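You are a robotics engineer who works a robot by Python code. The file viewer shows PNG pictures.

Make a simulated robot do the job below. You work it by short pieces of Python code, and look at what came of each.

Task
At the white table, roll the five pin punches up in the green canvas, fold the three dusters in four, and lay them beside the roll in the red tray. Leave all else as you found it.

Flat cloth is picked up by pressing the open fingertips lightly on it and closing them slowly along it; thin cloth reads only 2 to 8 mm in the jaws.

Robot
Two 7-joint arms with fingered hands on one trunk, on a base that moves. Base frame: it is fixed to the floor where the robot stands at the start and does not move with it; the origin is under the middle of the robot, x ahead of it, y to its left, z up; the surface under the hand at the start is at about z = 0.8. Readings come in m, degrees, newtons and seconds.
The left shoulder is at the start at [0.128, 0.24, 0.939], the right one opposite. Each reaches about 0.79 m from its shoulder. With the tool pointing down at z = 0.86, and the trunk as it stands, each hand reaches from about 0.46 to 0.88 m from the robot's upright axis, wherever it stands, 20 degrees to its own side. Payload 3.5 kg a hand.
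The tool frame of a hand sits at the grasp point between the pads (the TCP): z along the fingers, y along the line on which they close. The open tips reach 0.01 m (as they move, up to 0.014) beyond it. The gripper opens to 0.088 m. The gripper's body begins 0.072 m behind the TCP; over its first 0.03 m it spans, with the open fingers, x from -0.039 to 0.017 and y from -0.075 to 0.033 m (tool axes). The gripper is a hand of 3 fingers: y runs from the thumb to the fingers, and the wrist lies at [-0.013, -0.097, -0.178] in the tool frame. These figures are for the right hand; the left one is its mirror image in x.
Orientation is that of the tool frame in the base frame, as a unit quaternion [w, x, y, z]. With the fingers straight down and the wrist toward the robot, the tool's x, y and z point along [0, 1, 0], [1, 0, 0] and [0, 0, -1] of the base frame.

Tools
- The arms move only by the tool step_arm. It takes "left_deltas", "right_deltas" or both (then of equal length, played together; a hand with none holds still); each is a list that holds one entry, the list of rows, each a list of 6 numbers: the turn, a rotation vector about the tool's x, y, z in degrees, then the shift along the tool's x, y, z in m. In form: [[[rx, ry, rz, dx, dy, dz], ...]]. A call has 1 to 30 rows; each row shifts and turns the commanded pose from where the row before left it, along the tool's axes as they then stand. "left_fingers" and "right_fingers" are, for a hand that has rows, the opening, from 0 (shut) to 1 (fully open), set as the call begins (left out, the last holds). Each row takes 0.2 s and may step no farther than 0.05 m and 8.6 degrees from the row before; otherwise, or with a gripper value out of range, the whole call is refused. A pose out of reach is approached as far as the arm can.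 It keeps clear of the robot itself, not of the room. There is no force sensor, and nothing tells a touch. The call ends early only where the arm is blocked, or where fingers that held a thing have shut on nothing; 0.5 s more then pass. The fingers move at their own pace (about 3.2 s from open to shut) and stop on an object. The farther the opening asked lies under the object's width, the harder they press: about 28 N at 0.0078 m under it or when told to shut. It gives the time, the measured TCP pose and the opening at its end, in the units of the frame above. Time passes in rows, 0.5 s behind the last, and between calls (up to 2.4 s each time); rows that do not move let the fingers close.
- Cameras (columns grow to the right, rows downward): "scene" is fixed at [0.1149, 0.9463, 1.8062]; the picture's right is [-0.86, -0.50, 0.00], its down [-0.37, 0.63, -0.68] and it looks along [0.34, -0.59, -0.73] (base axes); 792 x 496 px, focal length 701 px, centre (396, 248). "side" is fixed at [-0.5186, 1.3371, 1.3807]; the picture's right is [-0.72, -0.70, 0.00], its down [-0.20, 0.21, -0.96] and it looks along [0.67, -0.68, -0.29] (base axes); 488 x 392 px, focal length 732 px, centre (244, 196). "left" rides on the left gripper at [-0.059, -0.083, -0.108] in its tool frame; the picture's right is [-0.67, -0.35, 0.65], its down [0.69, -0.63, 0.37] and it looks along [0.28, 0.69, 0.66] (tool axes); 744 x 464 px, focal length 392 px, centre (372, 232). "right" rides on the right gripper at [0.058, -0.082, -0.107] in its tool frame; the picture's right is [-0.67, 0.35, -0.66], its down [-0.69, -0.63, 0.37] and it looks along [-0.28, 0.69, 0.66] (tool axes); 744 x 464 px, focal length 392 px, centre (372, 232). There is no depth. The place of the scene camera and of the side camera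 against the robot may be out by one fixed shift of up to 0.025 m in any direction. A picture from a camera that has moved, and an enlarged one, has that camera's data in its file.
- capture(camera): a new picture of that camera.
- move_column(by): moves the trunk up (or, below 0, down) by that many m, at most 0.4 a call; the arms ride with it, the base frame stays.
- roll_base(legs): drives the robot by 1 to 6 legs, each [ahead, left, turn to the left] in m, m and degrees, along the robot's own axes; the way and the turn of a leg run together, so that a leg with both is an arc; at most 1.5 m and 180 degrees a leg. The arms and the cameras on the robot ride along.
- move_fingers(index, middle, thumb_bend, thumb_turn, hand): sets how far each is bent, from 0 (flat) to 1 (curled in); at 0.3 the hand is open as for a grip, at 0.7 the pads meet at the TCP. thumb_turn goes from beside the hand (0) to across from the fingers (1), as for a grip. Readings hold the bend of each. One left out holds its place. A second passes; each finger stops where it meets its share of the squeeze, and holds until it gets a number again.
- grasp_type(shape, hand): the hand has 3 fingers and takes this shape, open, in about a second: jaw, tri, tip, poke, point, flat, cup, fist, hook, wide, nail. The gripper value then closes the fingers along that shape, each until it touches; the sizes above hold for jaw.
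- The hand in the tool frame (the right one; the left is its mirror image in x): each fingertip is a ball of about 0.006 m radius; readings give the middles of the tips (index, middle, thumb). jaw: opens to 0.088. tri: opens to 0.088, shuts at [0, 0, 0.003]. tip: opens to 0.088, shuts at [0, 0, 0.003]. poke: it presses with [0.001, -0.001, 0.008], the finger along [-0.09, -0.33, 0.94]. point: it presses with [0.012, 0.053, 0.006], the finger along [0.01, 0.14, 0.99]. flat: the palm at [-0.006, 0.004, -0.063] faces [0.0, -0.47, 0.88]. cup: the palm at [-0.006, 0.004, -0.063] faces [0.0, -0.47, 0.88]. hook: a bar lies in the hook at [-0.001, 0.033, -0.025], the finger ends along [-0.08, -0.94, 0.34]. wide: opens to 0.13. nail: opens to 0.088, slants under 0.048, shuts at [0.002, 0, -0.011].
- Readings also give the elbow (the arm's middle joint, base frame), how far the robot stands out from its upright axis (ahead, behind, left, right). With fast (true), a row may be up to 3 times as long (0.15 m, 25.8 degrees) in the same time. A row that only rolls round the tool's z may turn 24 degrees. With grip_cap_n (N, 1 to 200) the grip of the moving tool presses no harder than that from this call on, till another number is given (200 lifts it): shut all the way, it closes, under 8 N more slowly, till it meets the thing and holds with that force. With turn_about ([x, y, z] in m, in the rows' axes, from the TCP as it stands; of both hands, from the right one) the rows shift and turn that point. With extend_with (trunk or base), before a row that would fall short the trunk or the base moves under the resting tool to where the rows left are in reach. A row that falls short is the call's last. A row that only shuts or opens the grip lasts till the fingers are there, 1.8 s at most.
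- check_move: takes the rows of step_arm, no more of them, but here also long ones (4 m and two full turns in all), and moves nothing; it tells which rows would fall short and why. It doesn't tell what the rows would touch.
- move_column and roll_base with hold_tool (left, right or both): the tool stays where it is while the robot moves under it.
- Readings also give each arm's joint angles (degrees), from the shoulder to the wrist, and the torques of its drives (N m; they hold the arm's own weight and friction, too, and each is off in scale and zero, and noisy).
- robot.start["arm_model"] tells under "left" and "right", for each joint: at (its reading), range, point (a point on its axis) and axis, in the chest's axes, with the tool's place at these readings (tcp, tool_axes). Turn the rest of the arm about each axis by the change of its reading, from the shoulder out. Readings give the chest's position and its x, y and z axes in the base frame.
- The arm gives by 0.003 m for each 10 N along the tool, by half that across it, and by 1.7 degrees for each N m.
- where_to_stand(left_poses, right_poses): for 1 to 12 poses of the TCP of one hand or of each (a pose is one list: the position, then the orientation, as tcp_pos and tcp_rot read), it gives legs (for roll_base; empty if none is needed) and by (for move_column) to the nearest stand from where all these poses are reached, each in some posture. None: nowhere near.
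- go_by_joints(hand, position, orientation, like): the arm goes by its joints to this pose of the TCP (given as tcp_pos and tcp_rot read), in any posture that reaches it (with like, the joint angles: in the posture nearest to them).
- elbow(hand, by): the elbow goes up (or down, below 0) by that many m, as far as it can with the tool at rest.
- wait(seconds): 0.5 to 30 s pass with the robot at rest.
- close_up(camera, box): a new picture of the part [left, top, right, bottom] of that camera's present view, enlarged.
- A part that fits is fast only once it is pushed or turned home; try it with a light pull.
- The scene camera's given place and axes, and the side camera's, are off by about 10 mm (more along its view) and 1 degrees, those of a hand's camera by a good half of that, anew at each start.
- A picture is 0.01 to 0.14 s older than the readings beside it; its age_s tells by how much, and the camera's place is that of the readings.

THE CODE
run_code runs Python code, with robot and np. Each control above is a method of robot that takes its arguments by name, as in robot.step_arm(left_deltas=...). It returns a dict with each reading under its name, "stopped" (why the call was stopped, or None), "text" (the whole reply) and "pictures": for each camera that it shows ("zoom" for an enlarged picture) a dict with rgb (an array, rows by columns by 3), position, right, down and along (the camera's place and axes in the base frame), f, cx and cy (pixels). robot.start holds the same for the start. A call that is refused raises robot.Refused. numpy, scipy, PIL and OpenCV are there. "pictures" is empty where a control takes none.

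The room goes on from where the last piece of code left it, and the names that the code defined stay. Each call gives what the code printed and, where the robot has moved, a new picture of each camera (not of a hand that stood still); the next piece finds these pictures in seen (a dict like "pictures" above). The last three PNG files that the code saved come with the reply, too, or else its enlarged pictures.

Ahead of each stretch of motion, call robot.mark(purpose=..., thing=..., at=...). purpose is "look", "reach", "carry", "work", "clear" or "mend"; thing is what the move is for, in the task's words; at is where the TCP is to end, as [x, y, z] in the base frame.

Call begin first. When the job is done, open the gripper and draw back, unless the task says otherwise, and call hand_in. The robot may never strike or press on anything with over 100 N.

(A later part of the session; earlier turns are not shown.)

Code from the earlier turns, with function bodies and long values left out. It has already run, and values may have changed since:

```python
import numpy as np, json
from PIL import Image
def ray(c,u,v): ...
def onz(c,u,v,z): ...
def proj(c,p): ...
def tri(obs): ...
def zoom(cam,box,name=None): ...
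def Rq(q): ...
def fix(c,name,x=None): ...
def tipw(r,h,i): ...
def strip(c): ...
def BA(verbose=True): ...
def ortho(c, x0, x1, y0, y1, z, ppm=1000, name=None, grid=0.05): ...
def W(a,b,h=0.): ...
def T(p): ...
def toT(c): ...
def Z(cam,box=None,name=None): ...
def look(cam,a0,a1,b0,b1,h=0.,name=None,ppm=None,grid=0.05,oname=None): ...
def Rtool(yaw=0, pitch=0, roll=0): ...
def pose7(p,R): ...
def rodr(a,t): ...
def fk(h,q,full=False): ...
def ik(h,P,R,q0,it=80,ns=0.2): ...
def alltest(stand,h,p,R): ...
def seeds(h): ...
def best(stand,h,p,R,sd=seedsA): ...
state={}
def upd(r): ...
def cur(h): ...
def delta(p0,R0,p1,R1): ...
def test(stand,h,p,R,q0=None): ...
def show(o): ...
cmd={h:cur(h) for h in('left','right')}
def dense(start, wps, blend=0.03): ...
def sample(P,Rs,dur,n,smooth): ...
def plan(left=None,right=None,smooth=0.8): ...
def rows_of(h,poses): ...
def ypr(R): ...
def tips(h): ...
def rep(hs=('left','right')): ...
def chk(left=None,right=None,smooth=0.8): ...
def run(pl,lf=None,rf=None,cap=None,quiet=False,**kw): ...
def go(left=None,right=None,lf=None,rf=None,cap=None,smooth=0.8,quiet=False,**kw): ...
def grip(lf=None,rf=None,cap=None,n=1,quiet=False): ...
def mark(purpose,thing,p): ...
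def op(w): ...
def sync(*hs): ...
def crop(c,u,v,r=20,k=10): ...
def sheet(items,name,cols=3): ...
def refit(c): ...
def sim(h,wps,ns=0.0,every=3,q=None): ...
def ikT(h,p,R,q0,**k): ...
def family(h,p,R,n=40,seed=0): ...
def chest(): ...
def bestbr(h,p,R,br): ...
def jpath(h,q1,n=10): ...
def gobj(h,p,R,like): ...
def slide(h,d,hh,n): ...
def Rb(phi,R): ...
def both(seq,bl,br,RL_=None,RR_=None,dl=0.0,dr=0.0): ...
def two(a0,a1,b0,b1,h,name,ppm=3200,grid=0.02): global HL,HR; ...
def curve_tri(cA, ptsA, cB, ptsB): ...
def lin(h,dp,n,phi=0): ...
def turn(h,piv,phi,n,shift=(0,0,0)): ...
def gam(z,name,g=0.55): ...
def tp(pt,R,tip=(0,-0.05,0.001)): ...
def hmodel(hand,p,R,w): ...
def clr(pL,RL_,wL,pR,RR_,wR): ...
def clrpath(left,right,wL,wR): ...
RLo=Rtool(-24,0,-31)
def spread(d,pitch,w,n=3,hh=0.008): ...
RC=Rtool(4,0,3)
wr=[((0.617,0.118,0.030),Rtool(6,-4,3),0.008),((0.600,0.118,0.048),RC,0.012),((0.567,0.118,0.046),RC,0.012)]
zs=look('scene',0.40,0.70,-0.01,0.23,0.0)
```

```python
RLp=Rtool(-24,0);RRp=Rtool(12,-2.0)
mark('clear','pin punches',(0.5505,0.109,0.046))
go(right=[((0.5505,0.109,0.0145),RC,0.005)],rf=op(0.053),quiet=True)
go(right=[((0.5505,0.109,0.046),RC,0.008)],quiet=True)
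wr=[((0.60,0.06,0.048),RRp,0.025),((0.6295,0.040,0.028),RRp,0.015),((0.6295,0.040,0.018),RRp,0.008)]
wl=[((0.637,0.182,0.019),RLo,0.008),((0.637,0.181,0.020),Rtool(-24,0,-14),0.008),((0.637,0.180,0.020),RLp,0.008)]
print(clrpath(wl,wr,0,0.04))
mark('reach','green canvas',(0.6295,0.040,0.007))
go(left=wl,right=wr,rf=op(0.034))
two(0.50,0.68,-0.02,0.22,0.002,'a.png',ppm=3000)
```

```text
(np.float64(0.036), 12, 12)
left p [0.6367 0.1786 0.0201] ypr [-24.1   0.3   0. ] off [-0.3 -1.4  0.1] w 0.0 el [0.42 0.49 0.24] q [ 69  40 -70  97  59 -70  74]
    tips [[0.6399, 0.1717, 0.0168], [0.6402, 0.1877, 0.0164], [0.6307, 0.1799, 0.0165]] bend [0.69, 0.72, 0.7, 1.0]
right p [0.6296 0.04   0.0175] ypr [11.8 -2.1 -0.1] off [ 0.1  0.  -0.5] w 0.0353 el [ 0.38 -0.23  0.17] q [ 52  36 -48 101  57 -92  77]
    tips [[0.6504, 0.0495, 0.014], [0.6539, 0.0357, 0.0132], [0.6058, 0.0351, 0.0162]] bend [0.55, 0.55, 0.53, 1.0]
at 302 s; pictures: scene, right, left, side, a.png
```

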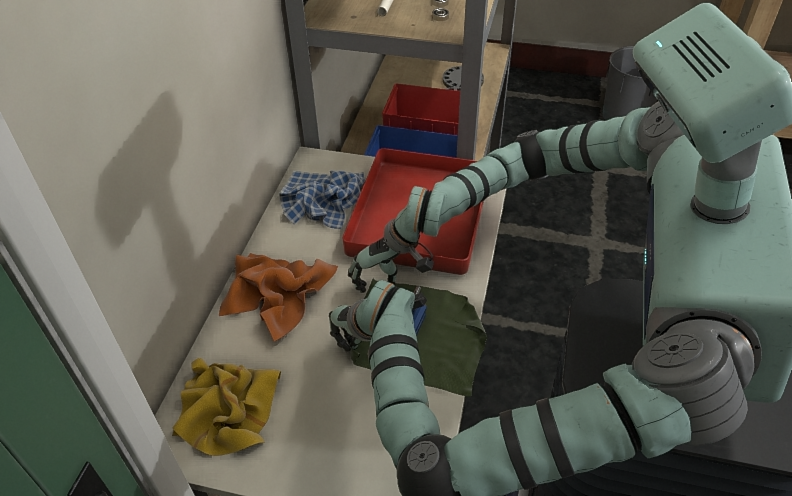

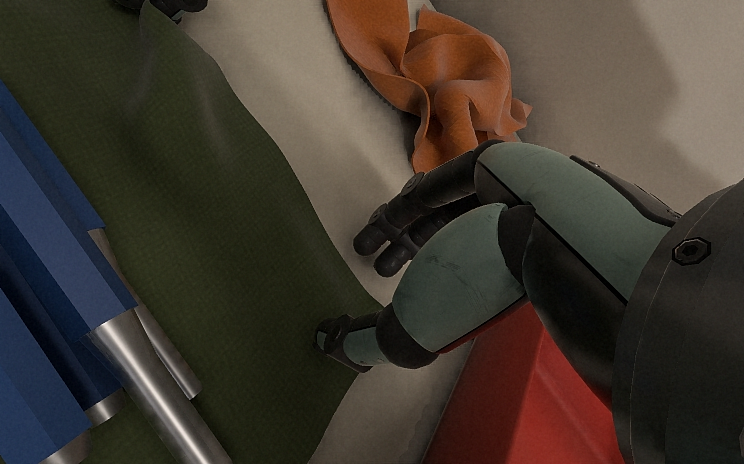

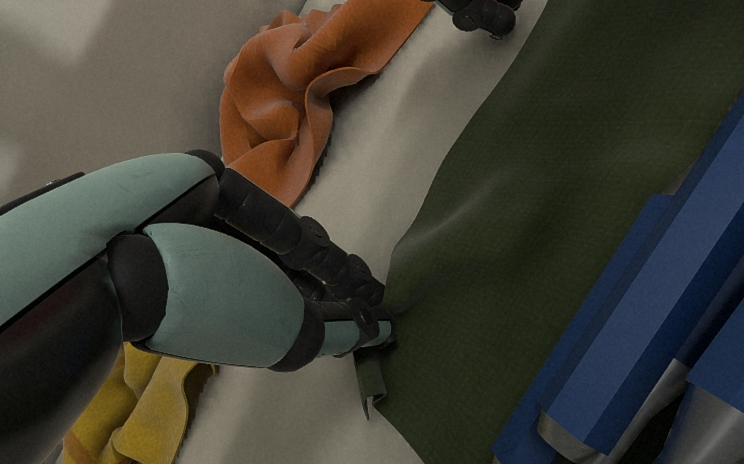

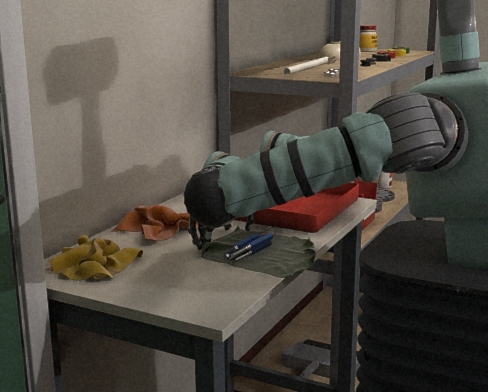

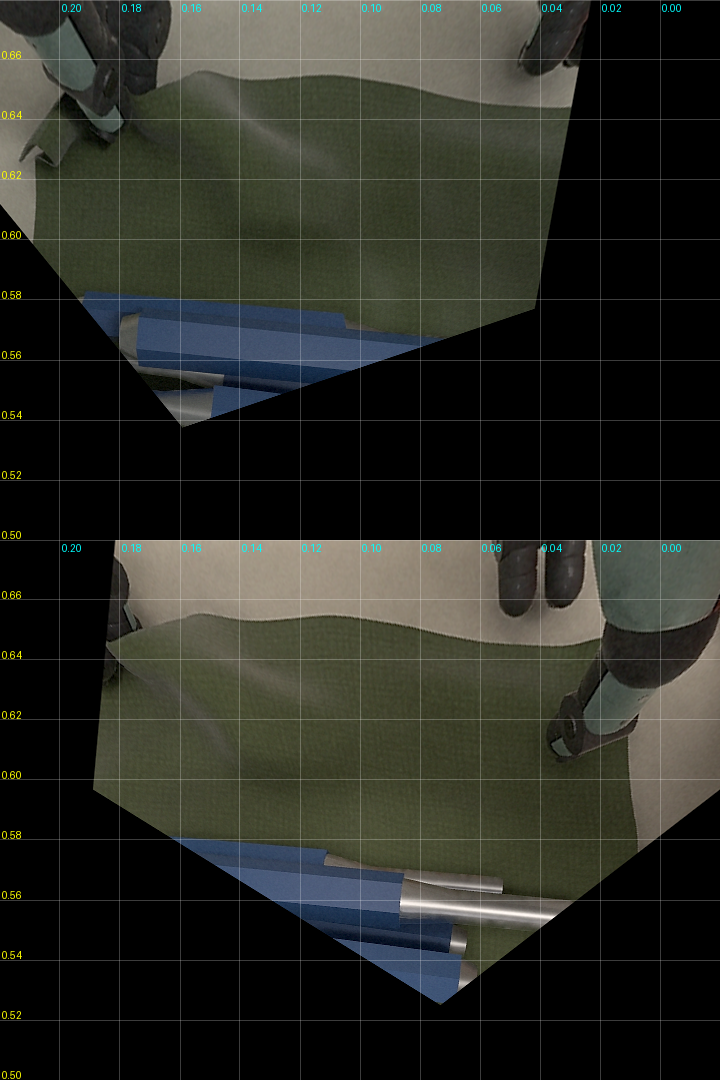

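```python
RRp=Rtool(12,-1.0)
go(right=[((0.6335,0.042,0.0072),RRp,0.005)],quiet=True)
mark('work','green canvas',(0.619,0.039,0.007))
ps=slide('right',-0.015,0.0074,6);run({'right':ps+[ps[-1]]},rf=0,cap=7,quiet=True)
grip(rf=0,cap=7)
gam(Z('right',[230,170,470,400]),'r.png',0.45)
```

```text
right p [0.6188 0.0393 0.0094] ypr [11.7 -0.8  0. ] off [0.  0.4 2. ] w 0.0 el [ 0.37 -0.23  0.16] q [ 50  36 -48 103  54 -91  78]
    tips [[0.6196, 0.0446, 0.006], [0.6192, 0.0281, 0.0065], [0.6102, 0.039, 0.0066]] bend [0.7, 0.72, 0.69, 1.0]
at 306 s; pictures: scene, right, side, r.png
```

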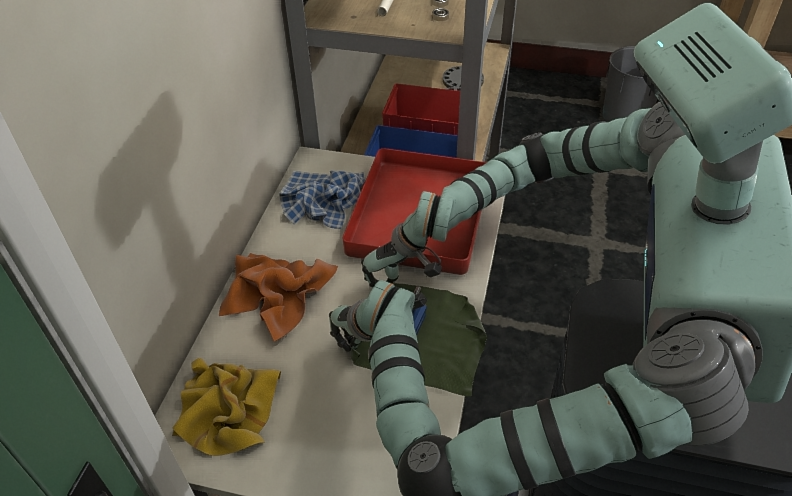

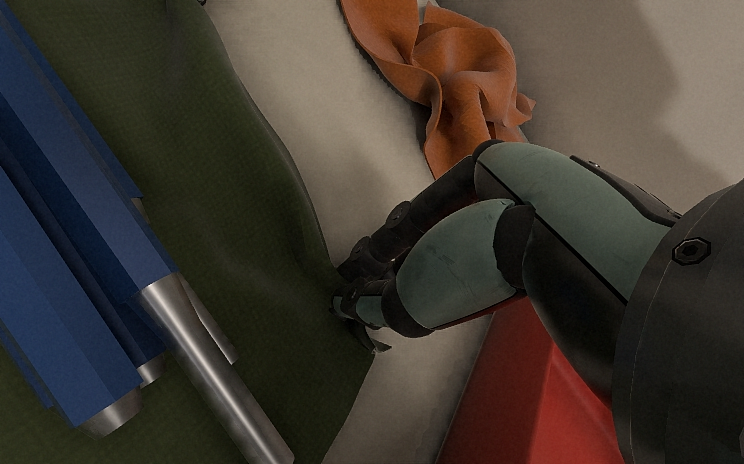

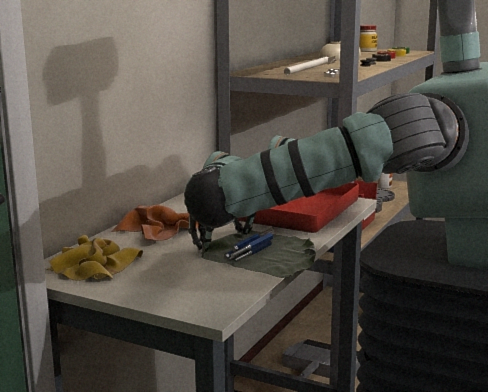

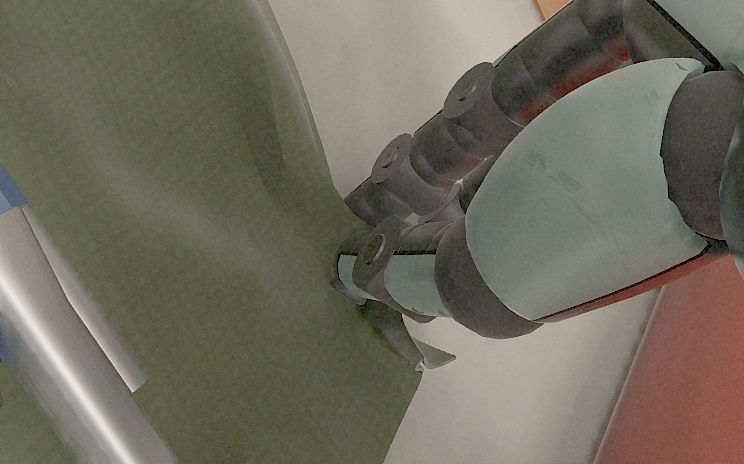

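```python
PY=np.radians(-6.3);UV=np.array([np.cos(PY),np.sin(PY),0]);SV=np.array([-np.sin(PY),np.cos(PY),0]);P00=np.array([0.574,0.12,0])
def us(u,s,h): return tuple(P00+UV*u+SV*s+[0,0,h])
def tous(p): d=np.array(p)-P00;return np.round([d@UV,d@SV,p[2]],4)
print(tous(cmd['left'][0]),tous(cmd['right'][0]))
sL,sR=0.068,-0.079
wl=[(us(0.042,sL-0.002,0.037),RLp,0.008),(us(0.014,sL,0.054),RLp,0.008),(us(-0.012,sL,0.050),RLp,0.008),(us(-0.026,sL,0.042),RLp,0.006)]
wr=[(us(0.038,sR+0.002,0.032),RRp,0.008),(us(0.012,sR,0.050),RRp,0.008),(us(-0.012,sR,0.047),RRp,0.008),(us(-0.026,sR,0.039),RRp,0.006)]
print(clrpath(wl,wr,0,0))
mark('work','green canvas',wl[-1][0])
go(left=wl,right=wr)
zd=look('side',0.50,0.62,0.0,0.22,0.015);gam(zd,'d.png',0.55)
```

```text
[0.056  0.0666 0.02  ] [ 0.0535 -0.0757  0.0074]
(np.float64(0.039), 12, 12)
left p [0.5555 0.1897 0.0417] ypr [-24.1   0.2   0. ] off [-0.1 -0.8 -0.3] w 0.0 el [0.41 0.52 0.24] q [ 66  47 -69 118  59 -83  90]
    tips [[0.5586, 0.1828, 0.0384], [0.5589, 0.1988, 0.038], [0.5494, 0.191, 0.0381]] bend [0.69, 0.72, 0.7, 1.0]
right p [0.5401 0.0448 0.0385] ypr [11.7 -0.9  0.1] off [ 0.7  0.5 -0.5] w 0.0 el [ 0.35 -0.25  0.15] q [  46   40  -49  123   59 -108   94]
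    tips [[0.5408, 0.0501, 0.0365], [0.5409, 0.0361, 0.0337], [0.5315, 0.0444, 0.0357]] bend [0.7, 0.72, 0.69, 1.0]
at 309 s; pictures: scene, right, left, side, d.png
```

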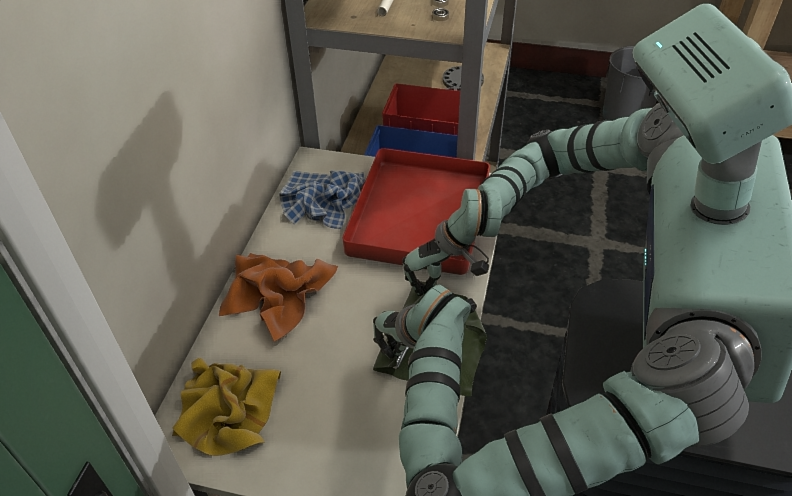

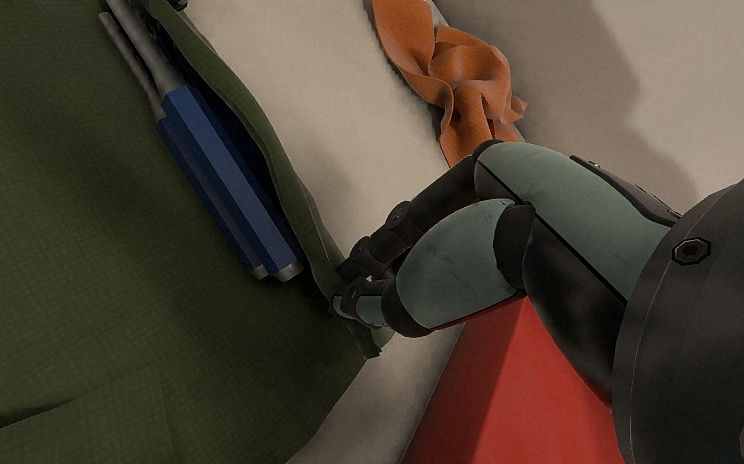

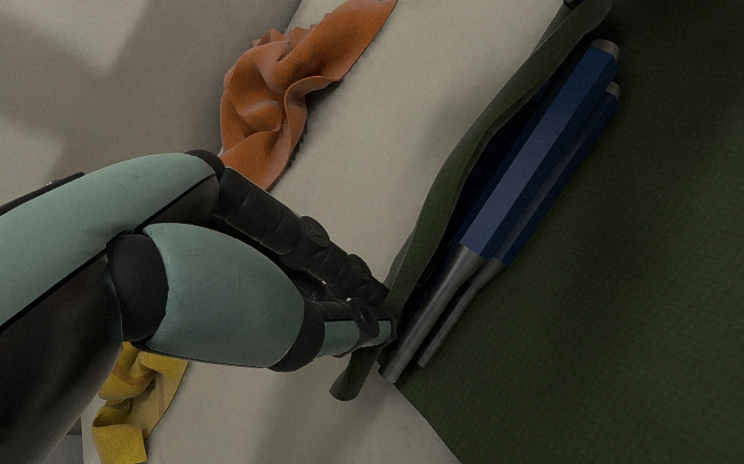

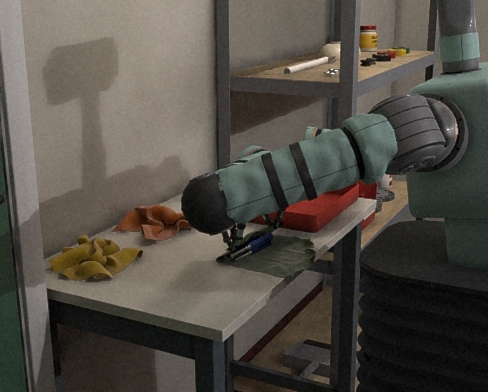

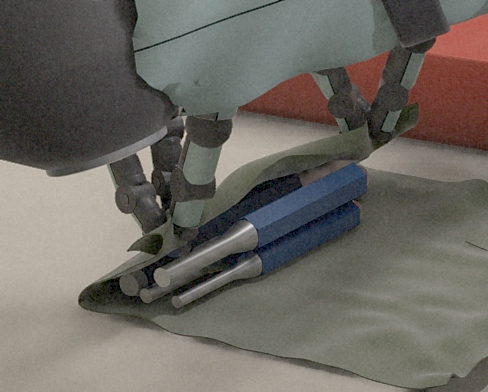

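```python
zs=look('scene',0.52,0.63,0.10,0.23,0.01);gam(zs,'s.png',0.55)
print(tous(onz(zd,80,302,0.004)))
zd2=look('side',0.53,0.61,0.17,0.22,0.01);gam(zd2,'d.png',0.45)
```

```text
[0.0031 0.0929 0.004 ]
at 309 s; pictures: s.png, d.png
```

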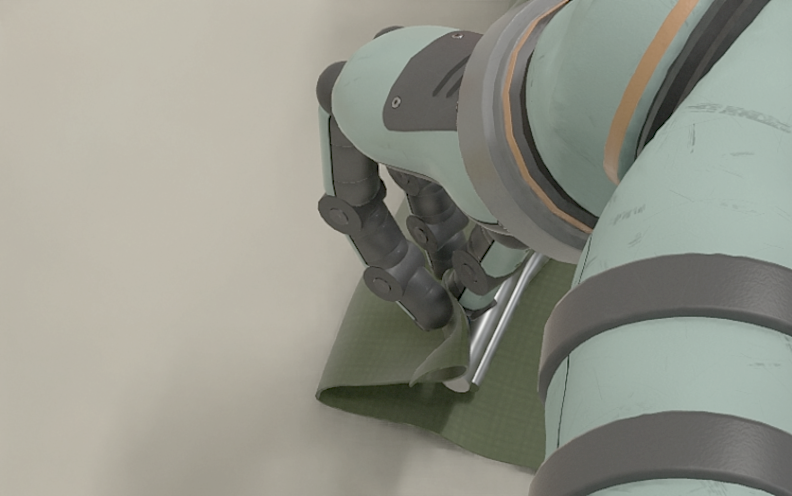

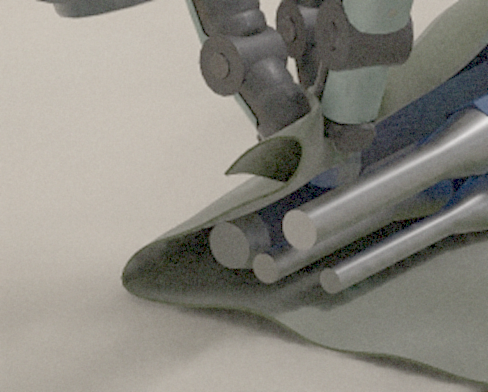

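```python
mark('clear','green canvas',us(-0.03,sL,0.075))
grip(lf=op(0.04),rf=op(0.04),quiet=True)
go(left=[(us(-0.030,sL,0.078),RLp,0.01)],right=[(us(-0.030,sR,0.075),RRp,0.01)])
zd=look('side',0.50,0.62,0.0,0.22,0.015);gam(zd,'d.png',0.55)
gam(Z('left'),'l.png',0.55);gam(Z('right'),'r.png',0.55)
```

```text
left p [0.5514 0.19   0.078 ] ypr [-24.1   0.3  -0.1] off [-0.2 -0.9 -0. ] w 0.0384 el [0.41 0.52 0.26] q [ 70  49 -67 122  65 -88  92]
    tips [[0.5735, 0.175, 0.0748], [0.5787, 0.1875, 0.074], [0.5266, 0.2017, 0.0753]] bend [0.52, 0.51, 0.53, 1.0]
right p [0.5355 0.0455 0.0746] ypr [11.7 -0.9  0.1] off [-0.1  0.7 -0.4] w 0.0399 el [ 0.37 -0.25  0.17] q [  50   40  -47  126   67 -115   99]
    tips [[0.5605, 0.0559, 0.0705], [0.5623, 0.0424, 0.0714], [0.5087, 0.0403, 0.0717]] bend [0.52, 0.52, 0.52, 1.0]
at 312 s; pictures: scene, right, left, side, d.png, l.png, r.png
```

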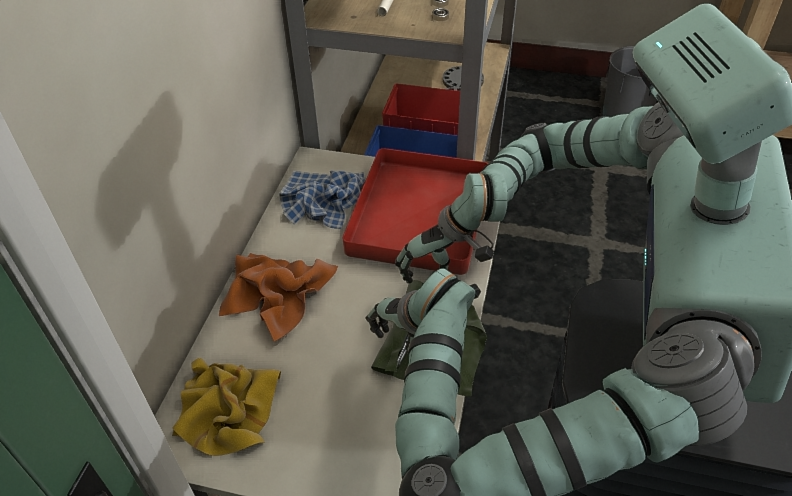

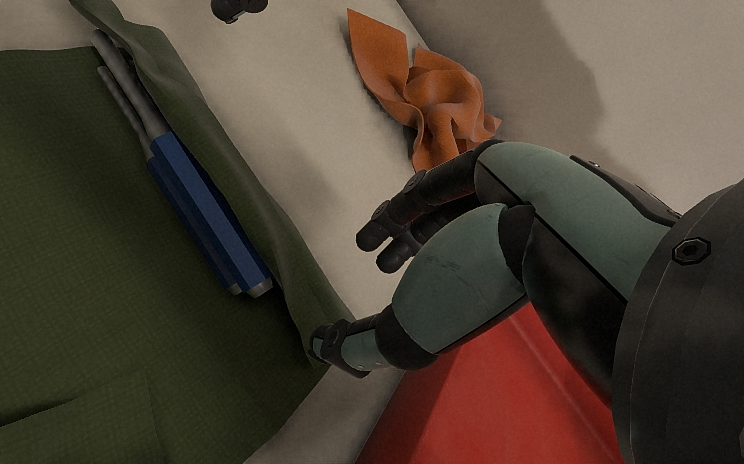

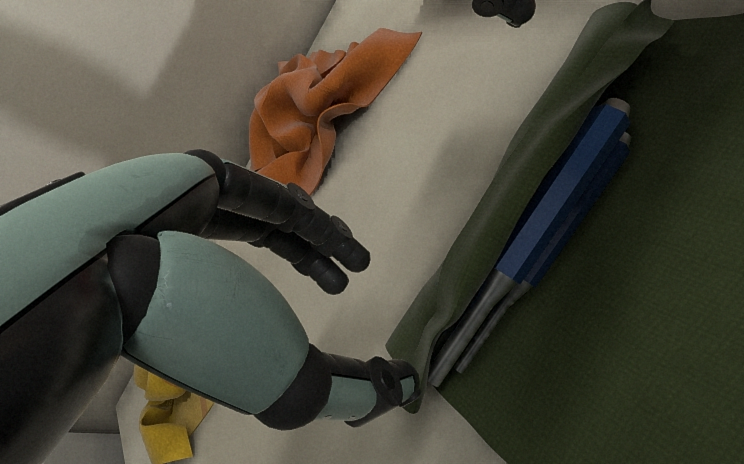

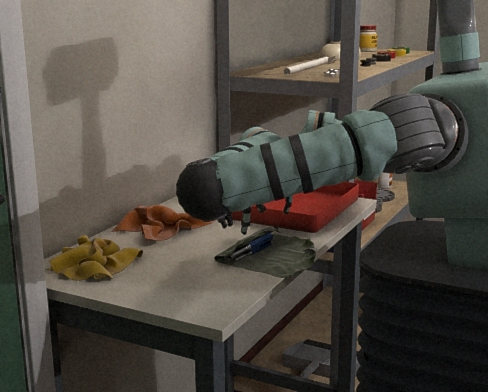

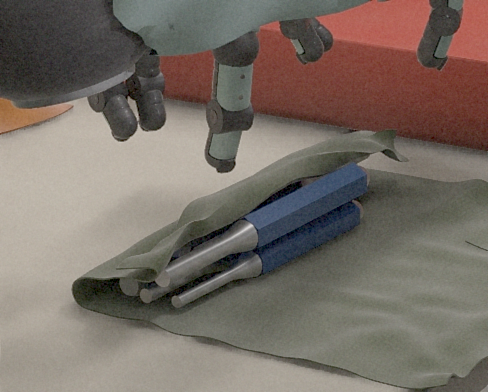

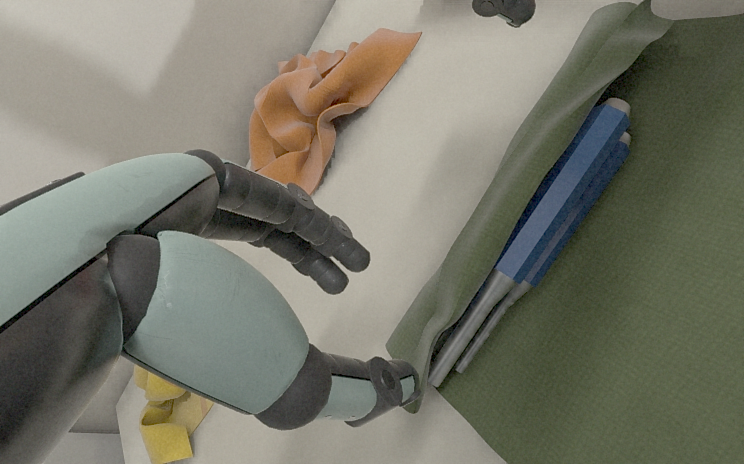

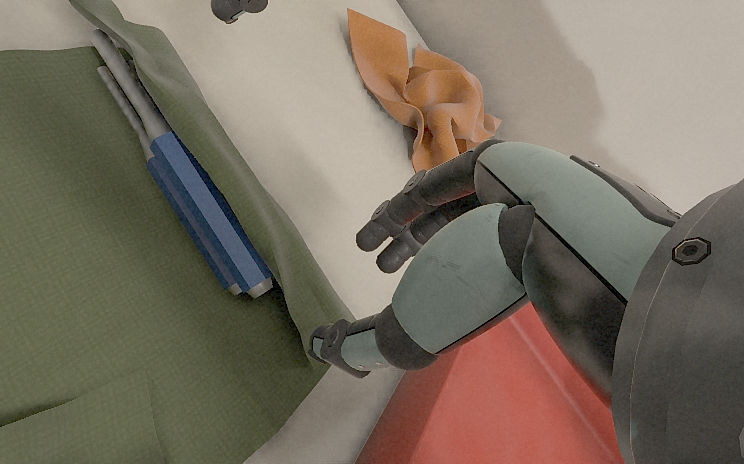

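```python
gam(Z('left',[370,200,560,430]),'l.png',0.42)
gam(Z('right',[170,130,380,390]),'r.png',0.42)
zd2=look('side',0.52,0.60,0.10,0.22,0.012);Image.fromarray((255*(zd2['rgb']/255.)**0.45).astype('u1')).resize((976,784),Image.BICUBIC).save('d.png')
```

```text
at 312 s; pictures: l.png, r.png, d.png
```

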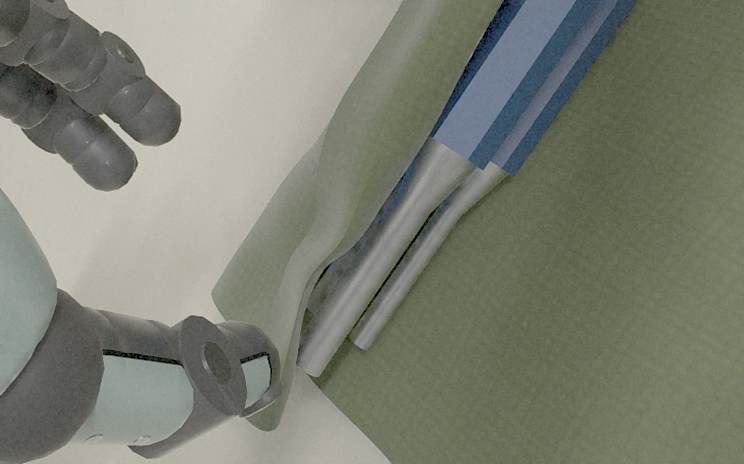

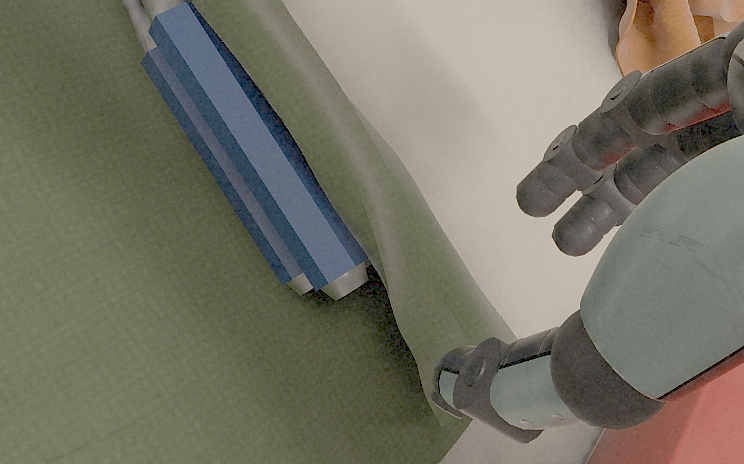

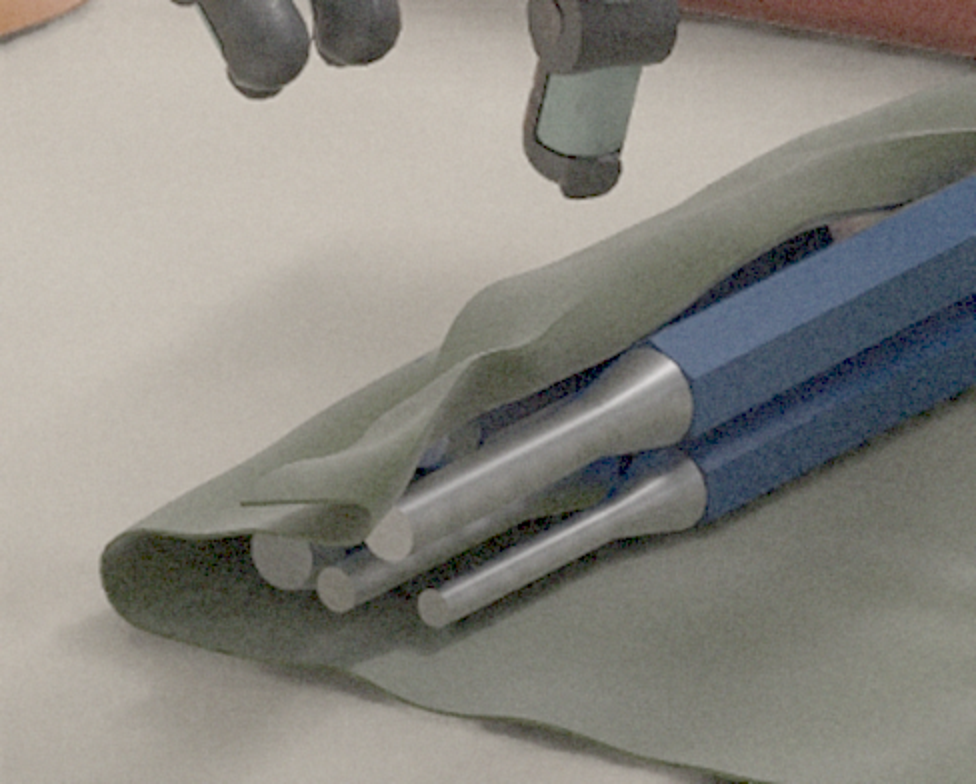

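```python
def fpose(hand,pt,R,which=(0,1)):
    F=np.array(state[hand+'_fingertips'])[list(which)]@R.T
    off=F.mean(0);off[2]=F[:,2].min();return tuple(np.array(pt)-off)
RLs=Rtool(-21,-12,-10);RRs=Rtool(9,-12,10)
seq=[(0.020,0.050,0.015),(0.016,0.030,0.008),(0.000,0.034,0.006),(-0.015,0.0368,0.006),(-0.052,0.0372,0.006),(-0.066,0.033,0.006)]
wl=[(fpose('left',us(u,0.044,h),RLs),RLs,s) for u,h,s in seq]
wr=[(fpose('right',us(u,-0.060,h-0.0015),RRs),RRs,s) for u,h,s in seq]
print(clrpath(wl,wr,0.04,0.04));r=robot.check_move(**{h+'_deltas':[rows_of(h,ps[::2])] for h,ps in plan(wl,wr).items()});print(r['text'][:100])
```

```text
(np.float64(0.025), 12, 12)
every row is in reach
left fingertips at the last pose, as now bent (base frame): [[0.445, 0.3, 0.83
at 312 s; pictures: scene, side
```

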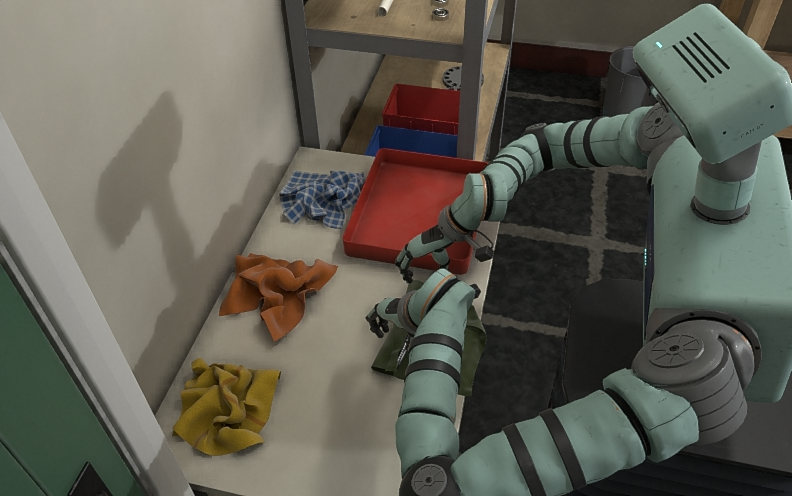

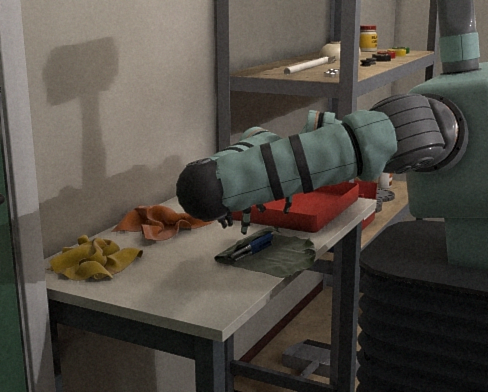

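```python
mark('work','green canvas',wl[-1][0])
go(left=wl[:5],right=wr[:5])
zd2=look('side',0.50,0.60,0.0,0.22,0.012);Image.fromarray((255*(zd2['rgb']/255.)**0.5).astype('u1')).resize((976,784),Image.BICUBIC).save('d.png')
```

```text
left p [0.5037 0.1761 0.0483] ypr [-20.9 -11.9 -10. ] off [ 0.1 -1.   0.3] w 0.0384 el [0.41 0.52 0.25] q [ 67  48 -68 121  75 -86  97]
    tips [[0.5254, 0.1622, 0.0404], [0.5292, 0.1748, 0.0375], [0.4782, 0.186, 0.0514]] bend [0.52, 0.51, 0.53, 1.0]
right p [0.4908 0.0636 0.0444] ypr [  8.9 -12.    9.9] off [-0.1  0.3 -0.8] w 0.0399 el [ 0.35 -0.25  0.15] q [  46   39  -47  126   74 -112  106]
    tips [[0.5152, 0.0731, 0.0361], [0.516, 0.0595, 0.0349], [0.4638, 0.0602, 0.0469]] bend [0.52, 0.52, 0.52, 1.0]
at 316 s; pictures: scene, right, left, side, d.png
```

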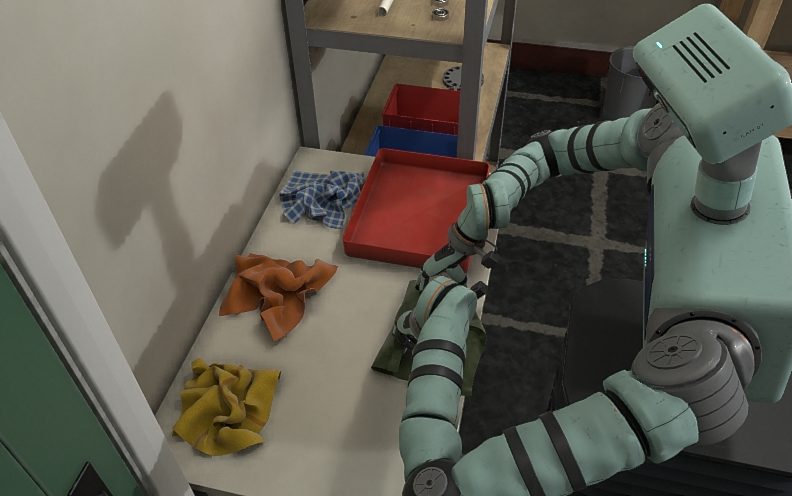

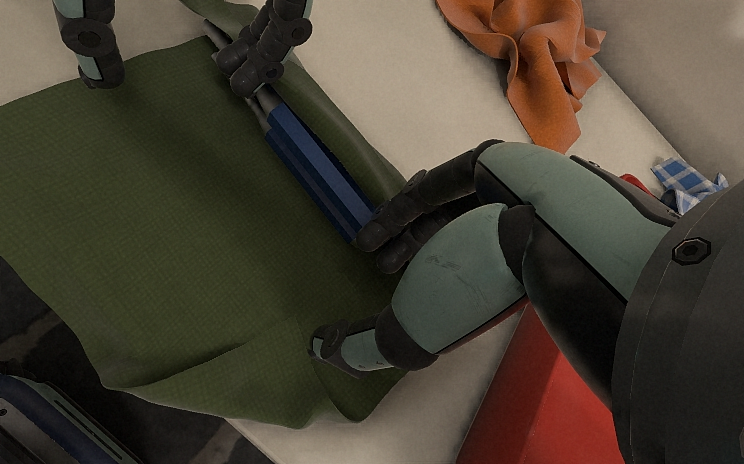

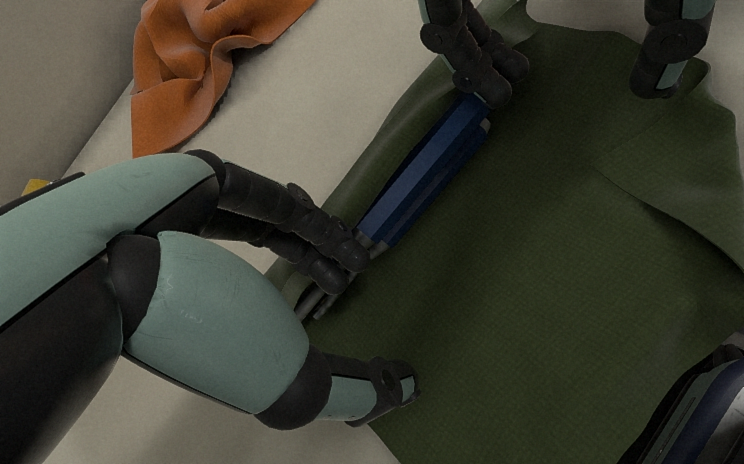

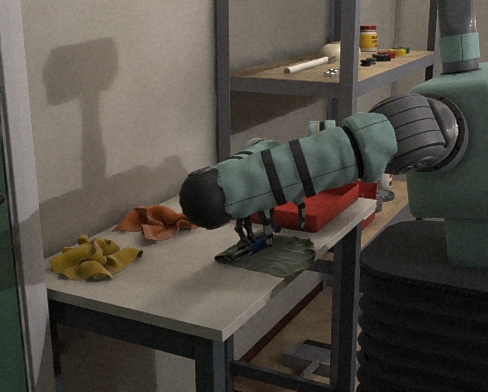

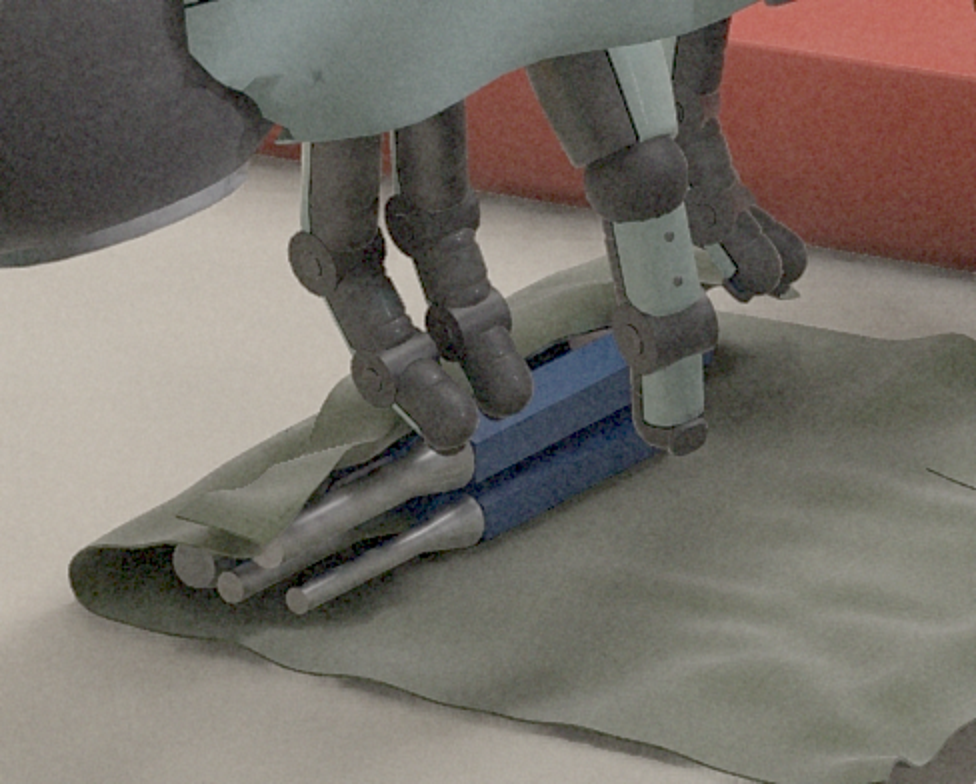

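```python
RLs=Rb(30,Rtool(-19,0,-10));RRs=Rb(30,Rtool(7,0,10))
print(ypr(RLs),ypr(RRs))
seq=[(-0.045,0.058,0.012),(0.012,0.060,0.02),(0.026,0.030,0.012)]
wl=[(fpose('left',us(u,0.044,h),RLs),RLs,s) for u,h,s in seq]
wr=[(fpose('right',us(u,-0.060,h),RRs),RRs,s) for u,h,s in seq]
print(clrpath(wl,wr,0.04,0.04));r=robot.check_move(**{h+'_deltas':[rows_of(h,ps)] for h,ps in plan(wl,wr).items()});print(r['text'][:100])
if 'every row' in r['text']:
    mark('reach','green canvas',wl[-1][0])
    go(left=wl,right=wr)
    two(0.50,0.62,-0.02,0.24,0.03,'a.png',ppm=3500)
```

```text
[-21.7 -28.2 -20.6] [  8.1 -29.8  14. ]
(np.float64(0.026), 12, 12)
every row is in reach
left fingertips at the last pose, as now bent (base frame): [[0.537, 0.317, 0.
left p [0.5853 0.1681 0.0485] ypr [-21.8 -28.1 -20.8] off [ 0.4 -0.   0.1] w 0.0384 el [0.43 0.48 0.26] q [ 73  40 -64  87 104 -82  72]
    tips [[0.6041, 0.1545, 0.0348], [0.606, 0.1671, 0.0302], [0.5617, 0.1772, 0.0591]] bend [0.52, 0.51, 0.53, 1.0]
right p [0.5725 0.0554 0.0466] ypr [  7.9 -29.6  13.7] off [ 0.1 -0.  -0.3] w 0.0399 el [ 0.4  -0.22  0.18] q [  57   35  -42   96   96 -112   92]
    tips [[0.5935, 0.0642, 0.0313], [0.5933, 0.0506, 0.0298], [0.5474, 0.053, 0.0573]] bend [0.52, 0.52, 0.52, 1.0]
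at 319 s; pictures: scene, right, left, side, a.png
```

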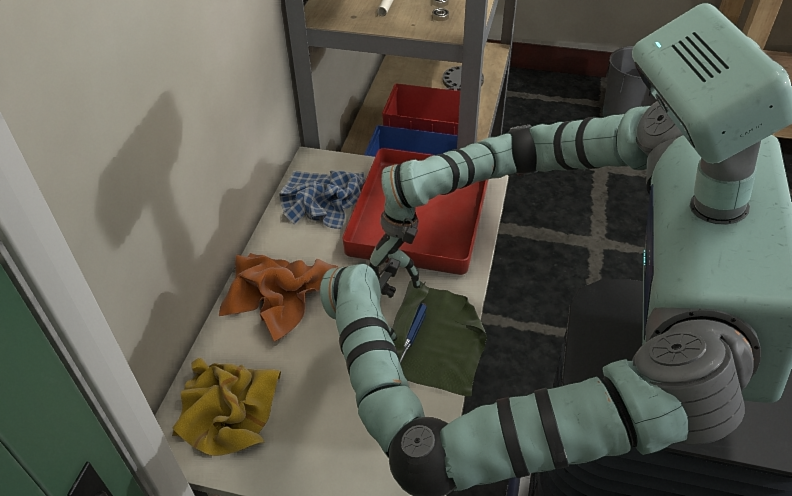

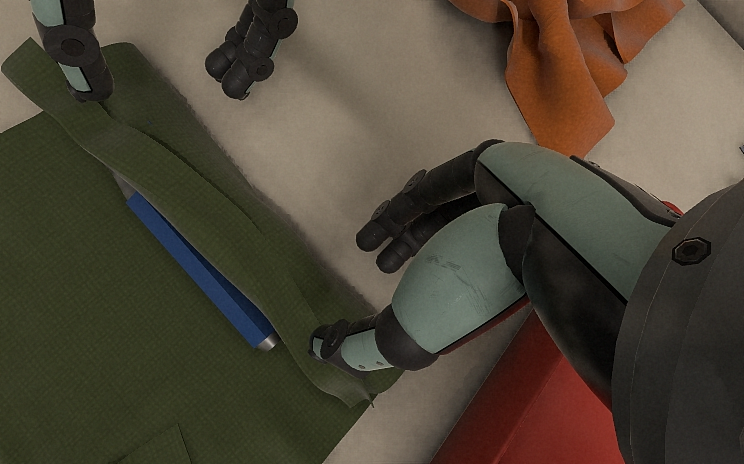

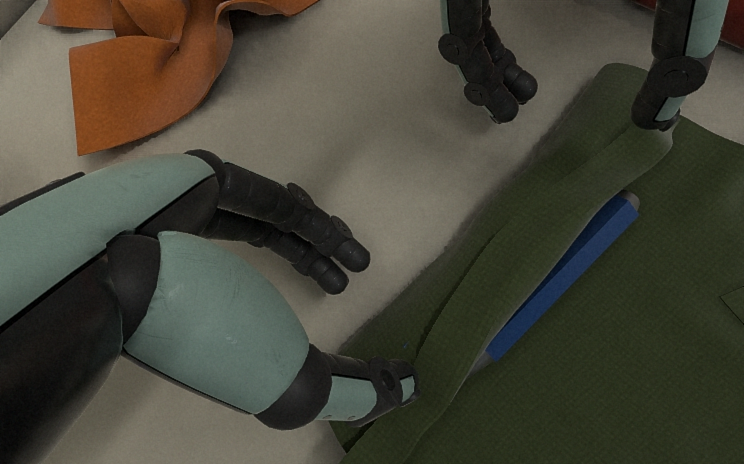

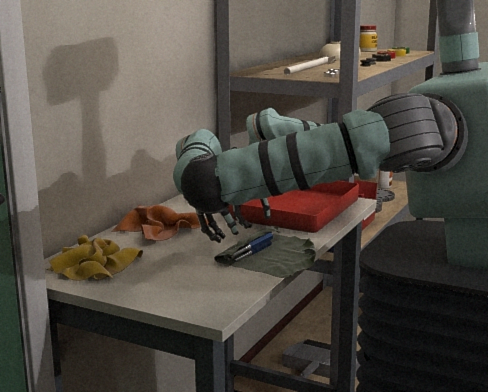

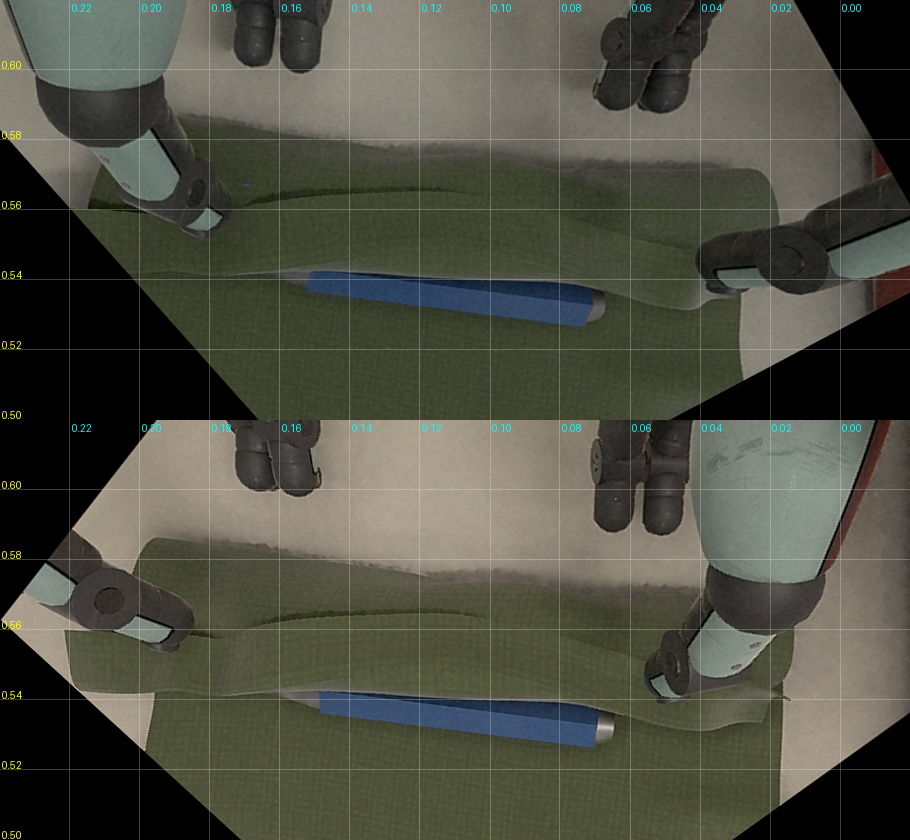

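```python
RLs=Rtool(-10,-30,-2)
seqA=[(0.024,0.024,0.012),(0.012,0.017,0.006)]
seqB=[(0.001,0.0215,0.004),(-0.0035,0.028,0.003),(-0.008,0.034,0.003),(-0.016,0.0368,0.004),(-0.030,0.037,0.004)]
wlA=[(fpose('left',us(u,0.012,h),RLs),RLs,s) for u,h,s in seqA]
wlB=[(fpose('left',us(u,0.012,h),RLs),RLs,s) for u,h,s in seqB]
RRa=Rb(24,Rtool(14,0,14))
wrA=[(fpose('right',us(0.02,-0.095,0.048),RRa),RRa,0.012)]
print(clrpath(wlA,wrA,0.04,0.04),[clr(p,R,0.04,*wrA[0][:2],0.04) for p,R,s in wlB])
print(np.array(state['left_fingertips'])@RLs.T)
```

```text
(np.float64(-0.001), 12, 12) [(np.float64(0.02), 12, 12), (np.float64(0.018), 12, 12), (np.float64(0.017), 12, 12), (np.float64(0.018), 12, 12), (np.float64(0.025), 12, 12)]
[[ 0.02   -0.0084 -0.016 ]
 [ 0.0214  0.005  -0.0168]
 [-0.0245  0.0048  0.0115]]
at 319 s; pictures: none, as the robot has not moved
```

```python
RRa=Rb(20,Rtool(16,0,18))
pa=fpose('right',us(0.012,-0.100,0.05),RRa)
wrA=[(pa,RRa,0.02),(pa,RRa,0.02)]
c_=clrpath(wlA,wrA,0.04,0.04);print(c_,[clr(p,R,0.04,pa,RRa,0.04)[0] for p,R,s in wlB])
if c_[0]>0.012:
    mark('work','green canvas',wlB[-1][0])
    go(left=wlA,right=wrA,quiet=True)
    go(left=wlB[:4])
    two(0.50,0.62,-0.02,0.24,0.03,'a.png',ppm=3500)
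    zd2=look('side',0.52,0.60,0.06,0.22,0.015);gam(zd2,'d.png',0.5)
```

```text
(np.float64(0.031), 12, 12) [np.float64(0.036), np.float64(0.033), np.float64(0.032), np.float64(0.031), np.float64(0.034)]
left p [0.5386 0.1346 0.0534] ypr [-10.1 -30.1  -2.2] off [-0.1 -0.8 -0.2] w 0.0384 el [0.46 0.43 0.29] q [ 84  33 -76  94 103 -95  99]
    tips [[0.5586, 0.1261, 0.0374], [0.5608, 0.1393, 0.0358], [0.5141, 0.1395, 0.065]] bend [0.52, 0.51, 0.53, 1.0]
at 324 s; pictures: scene, right, left, side, a.png, d.png
```

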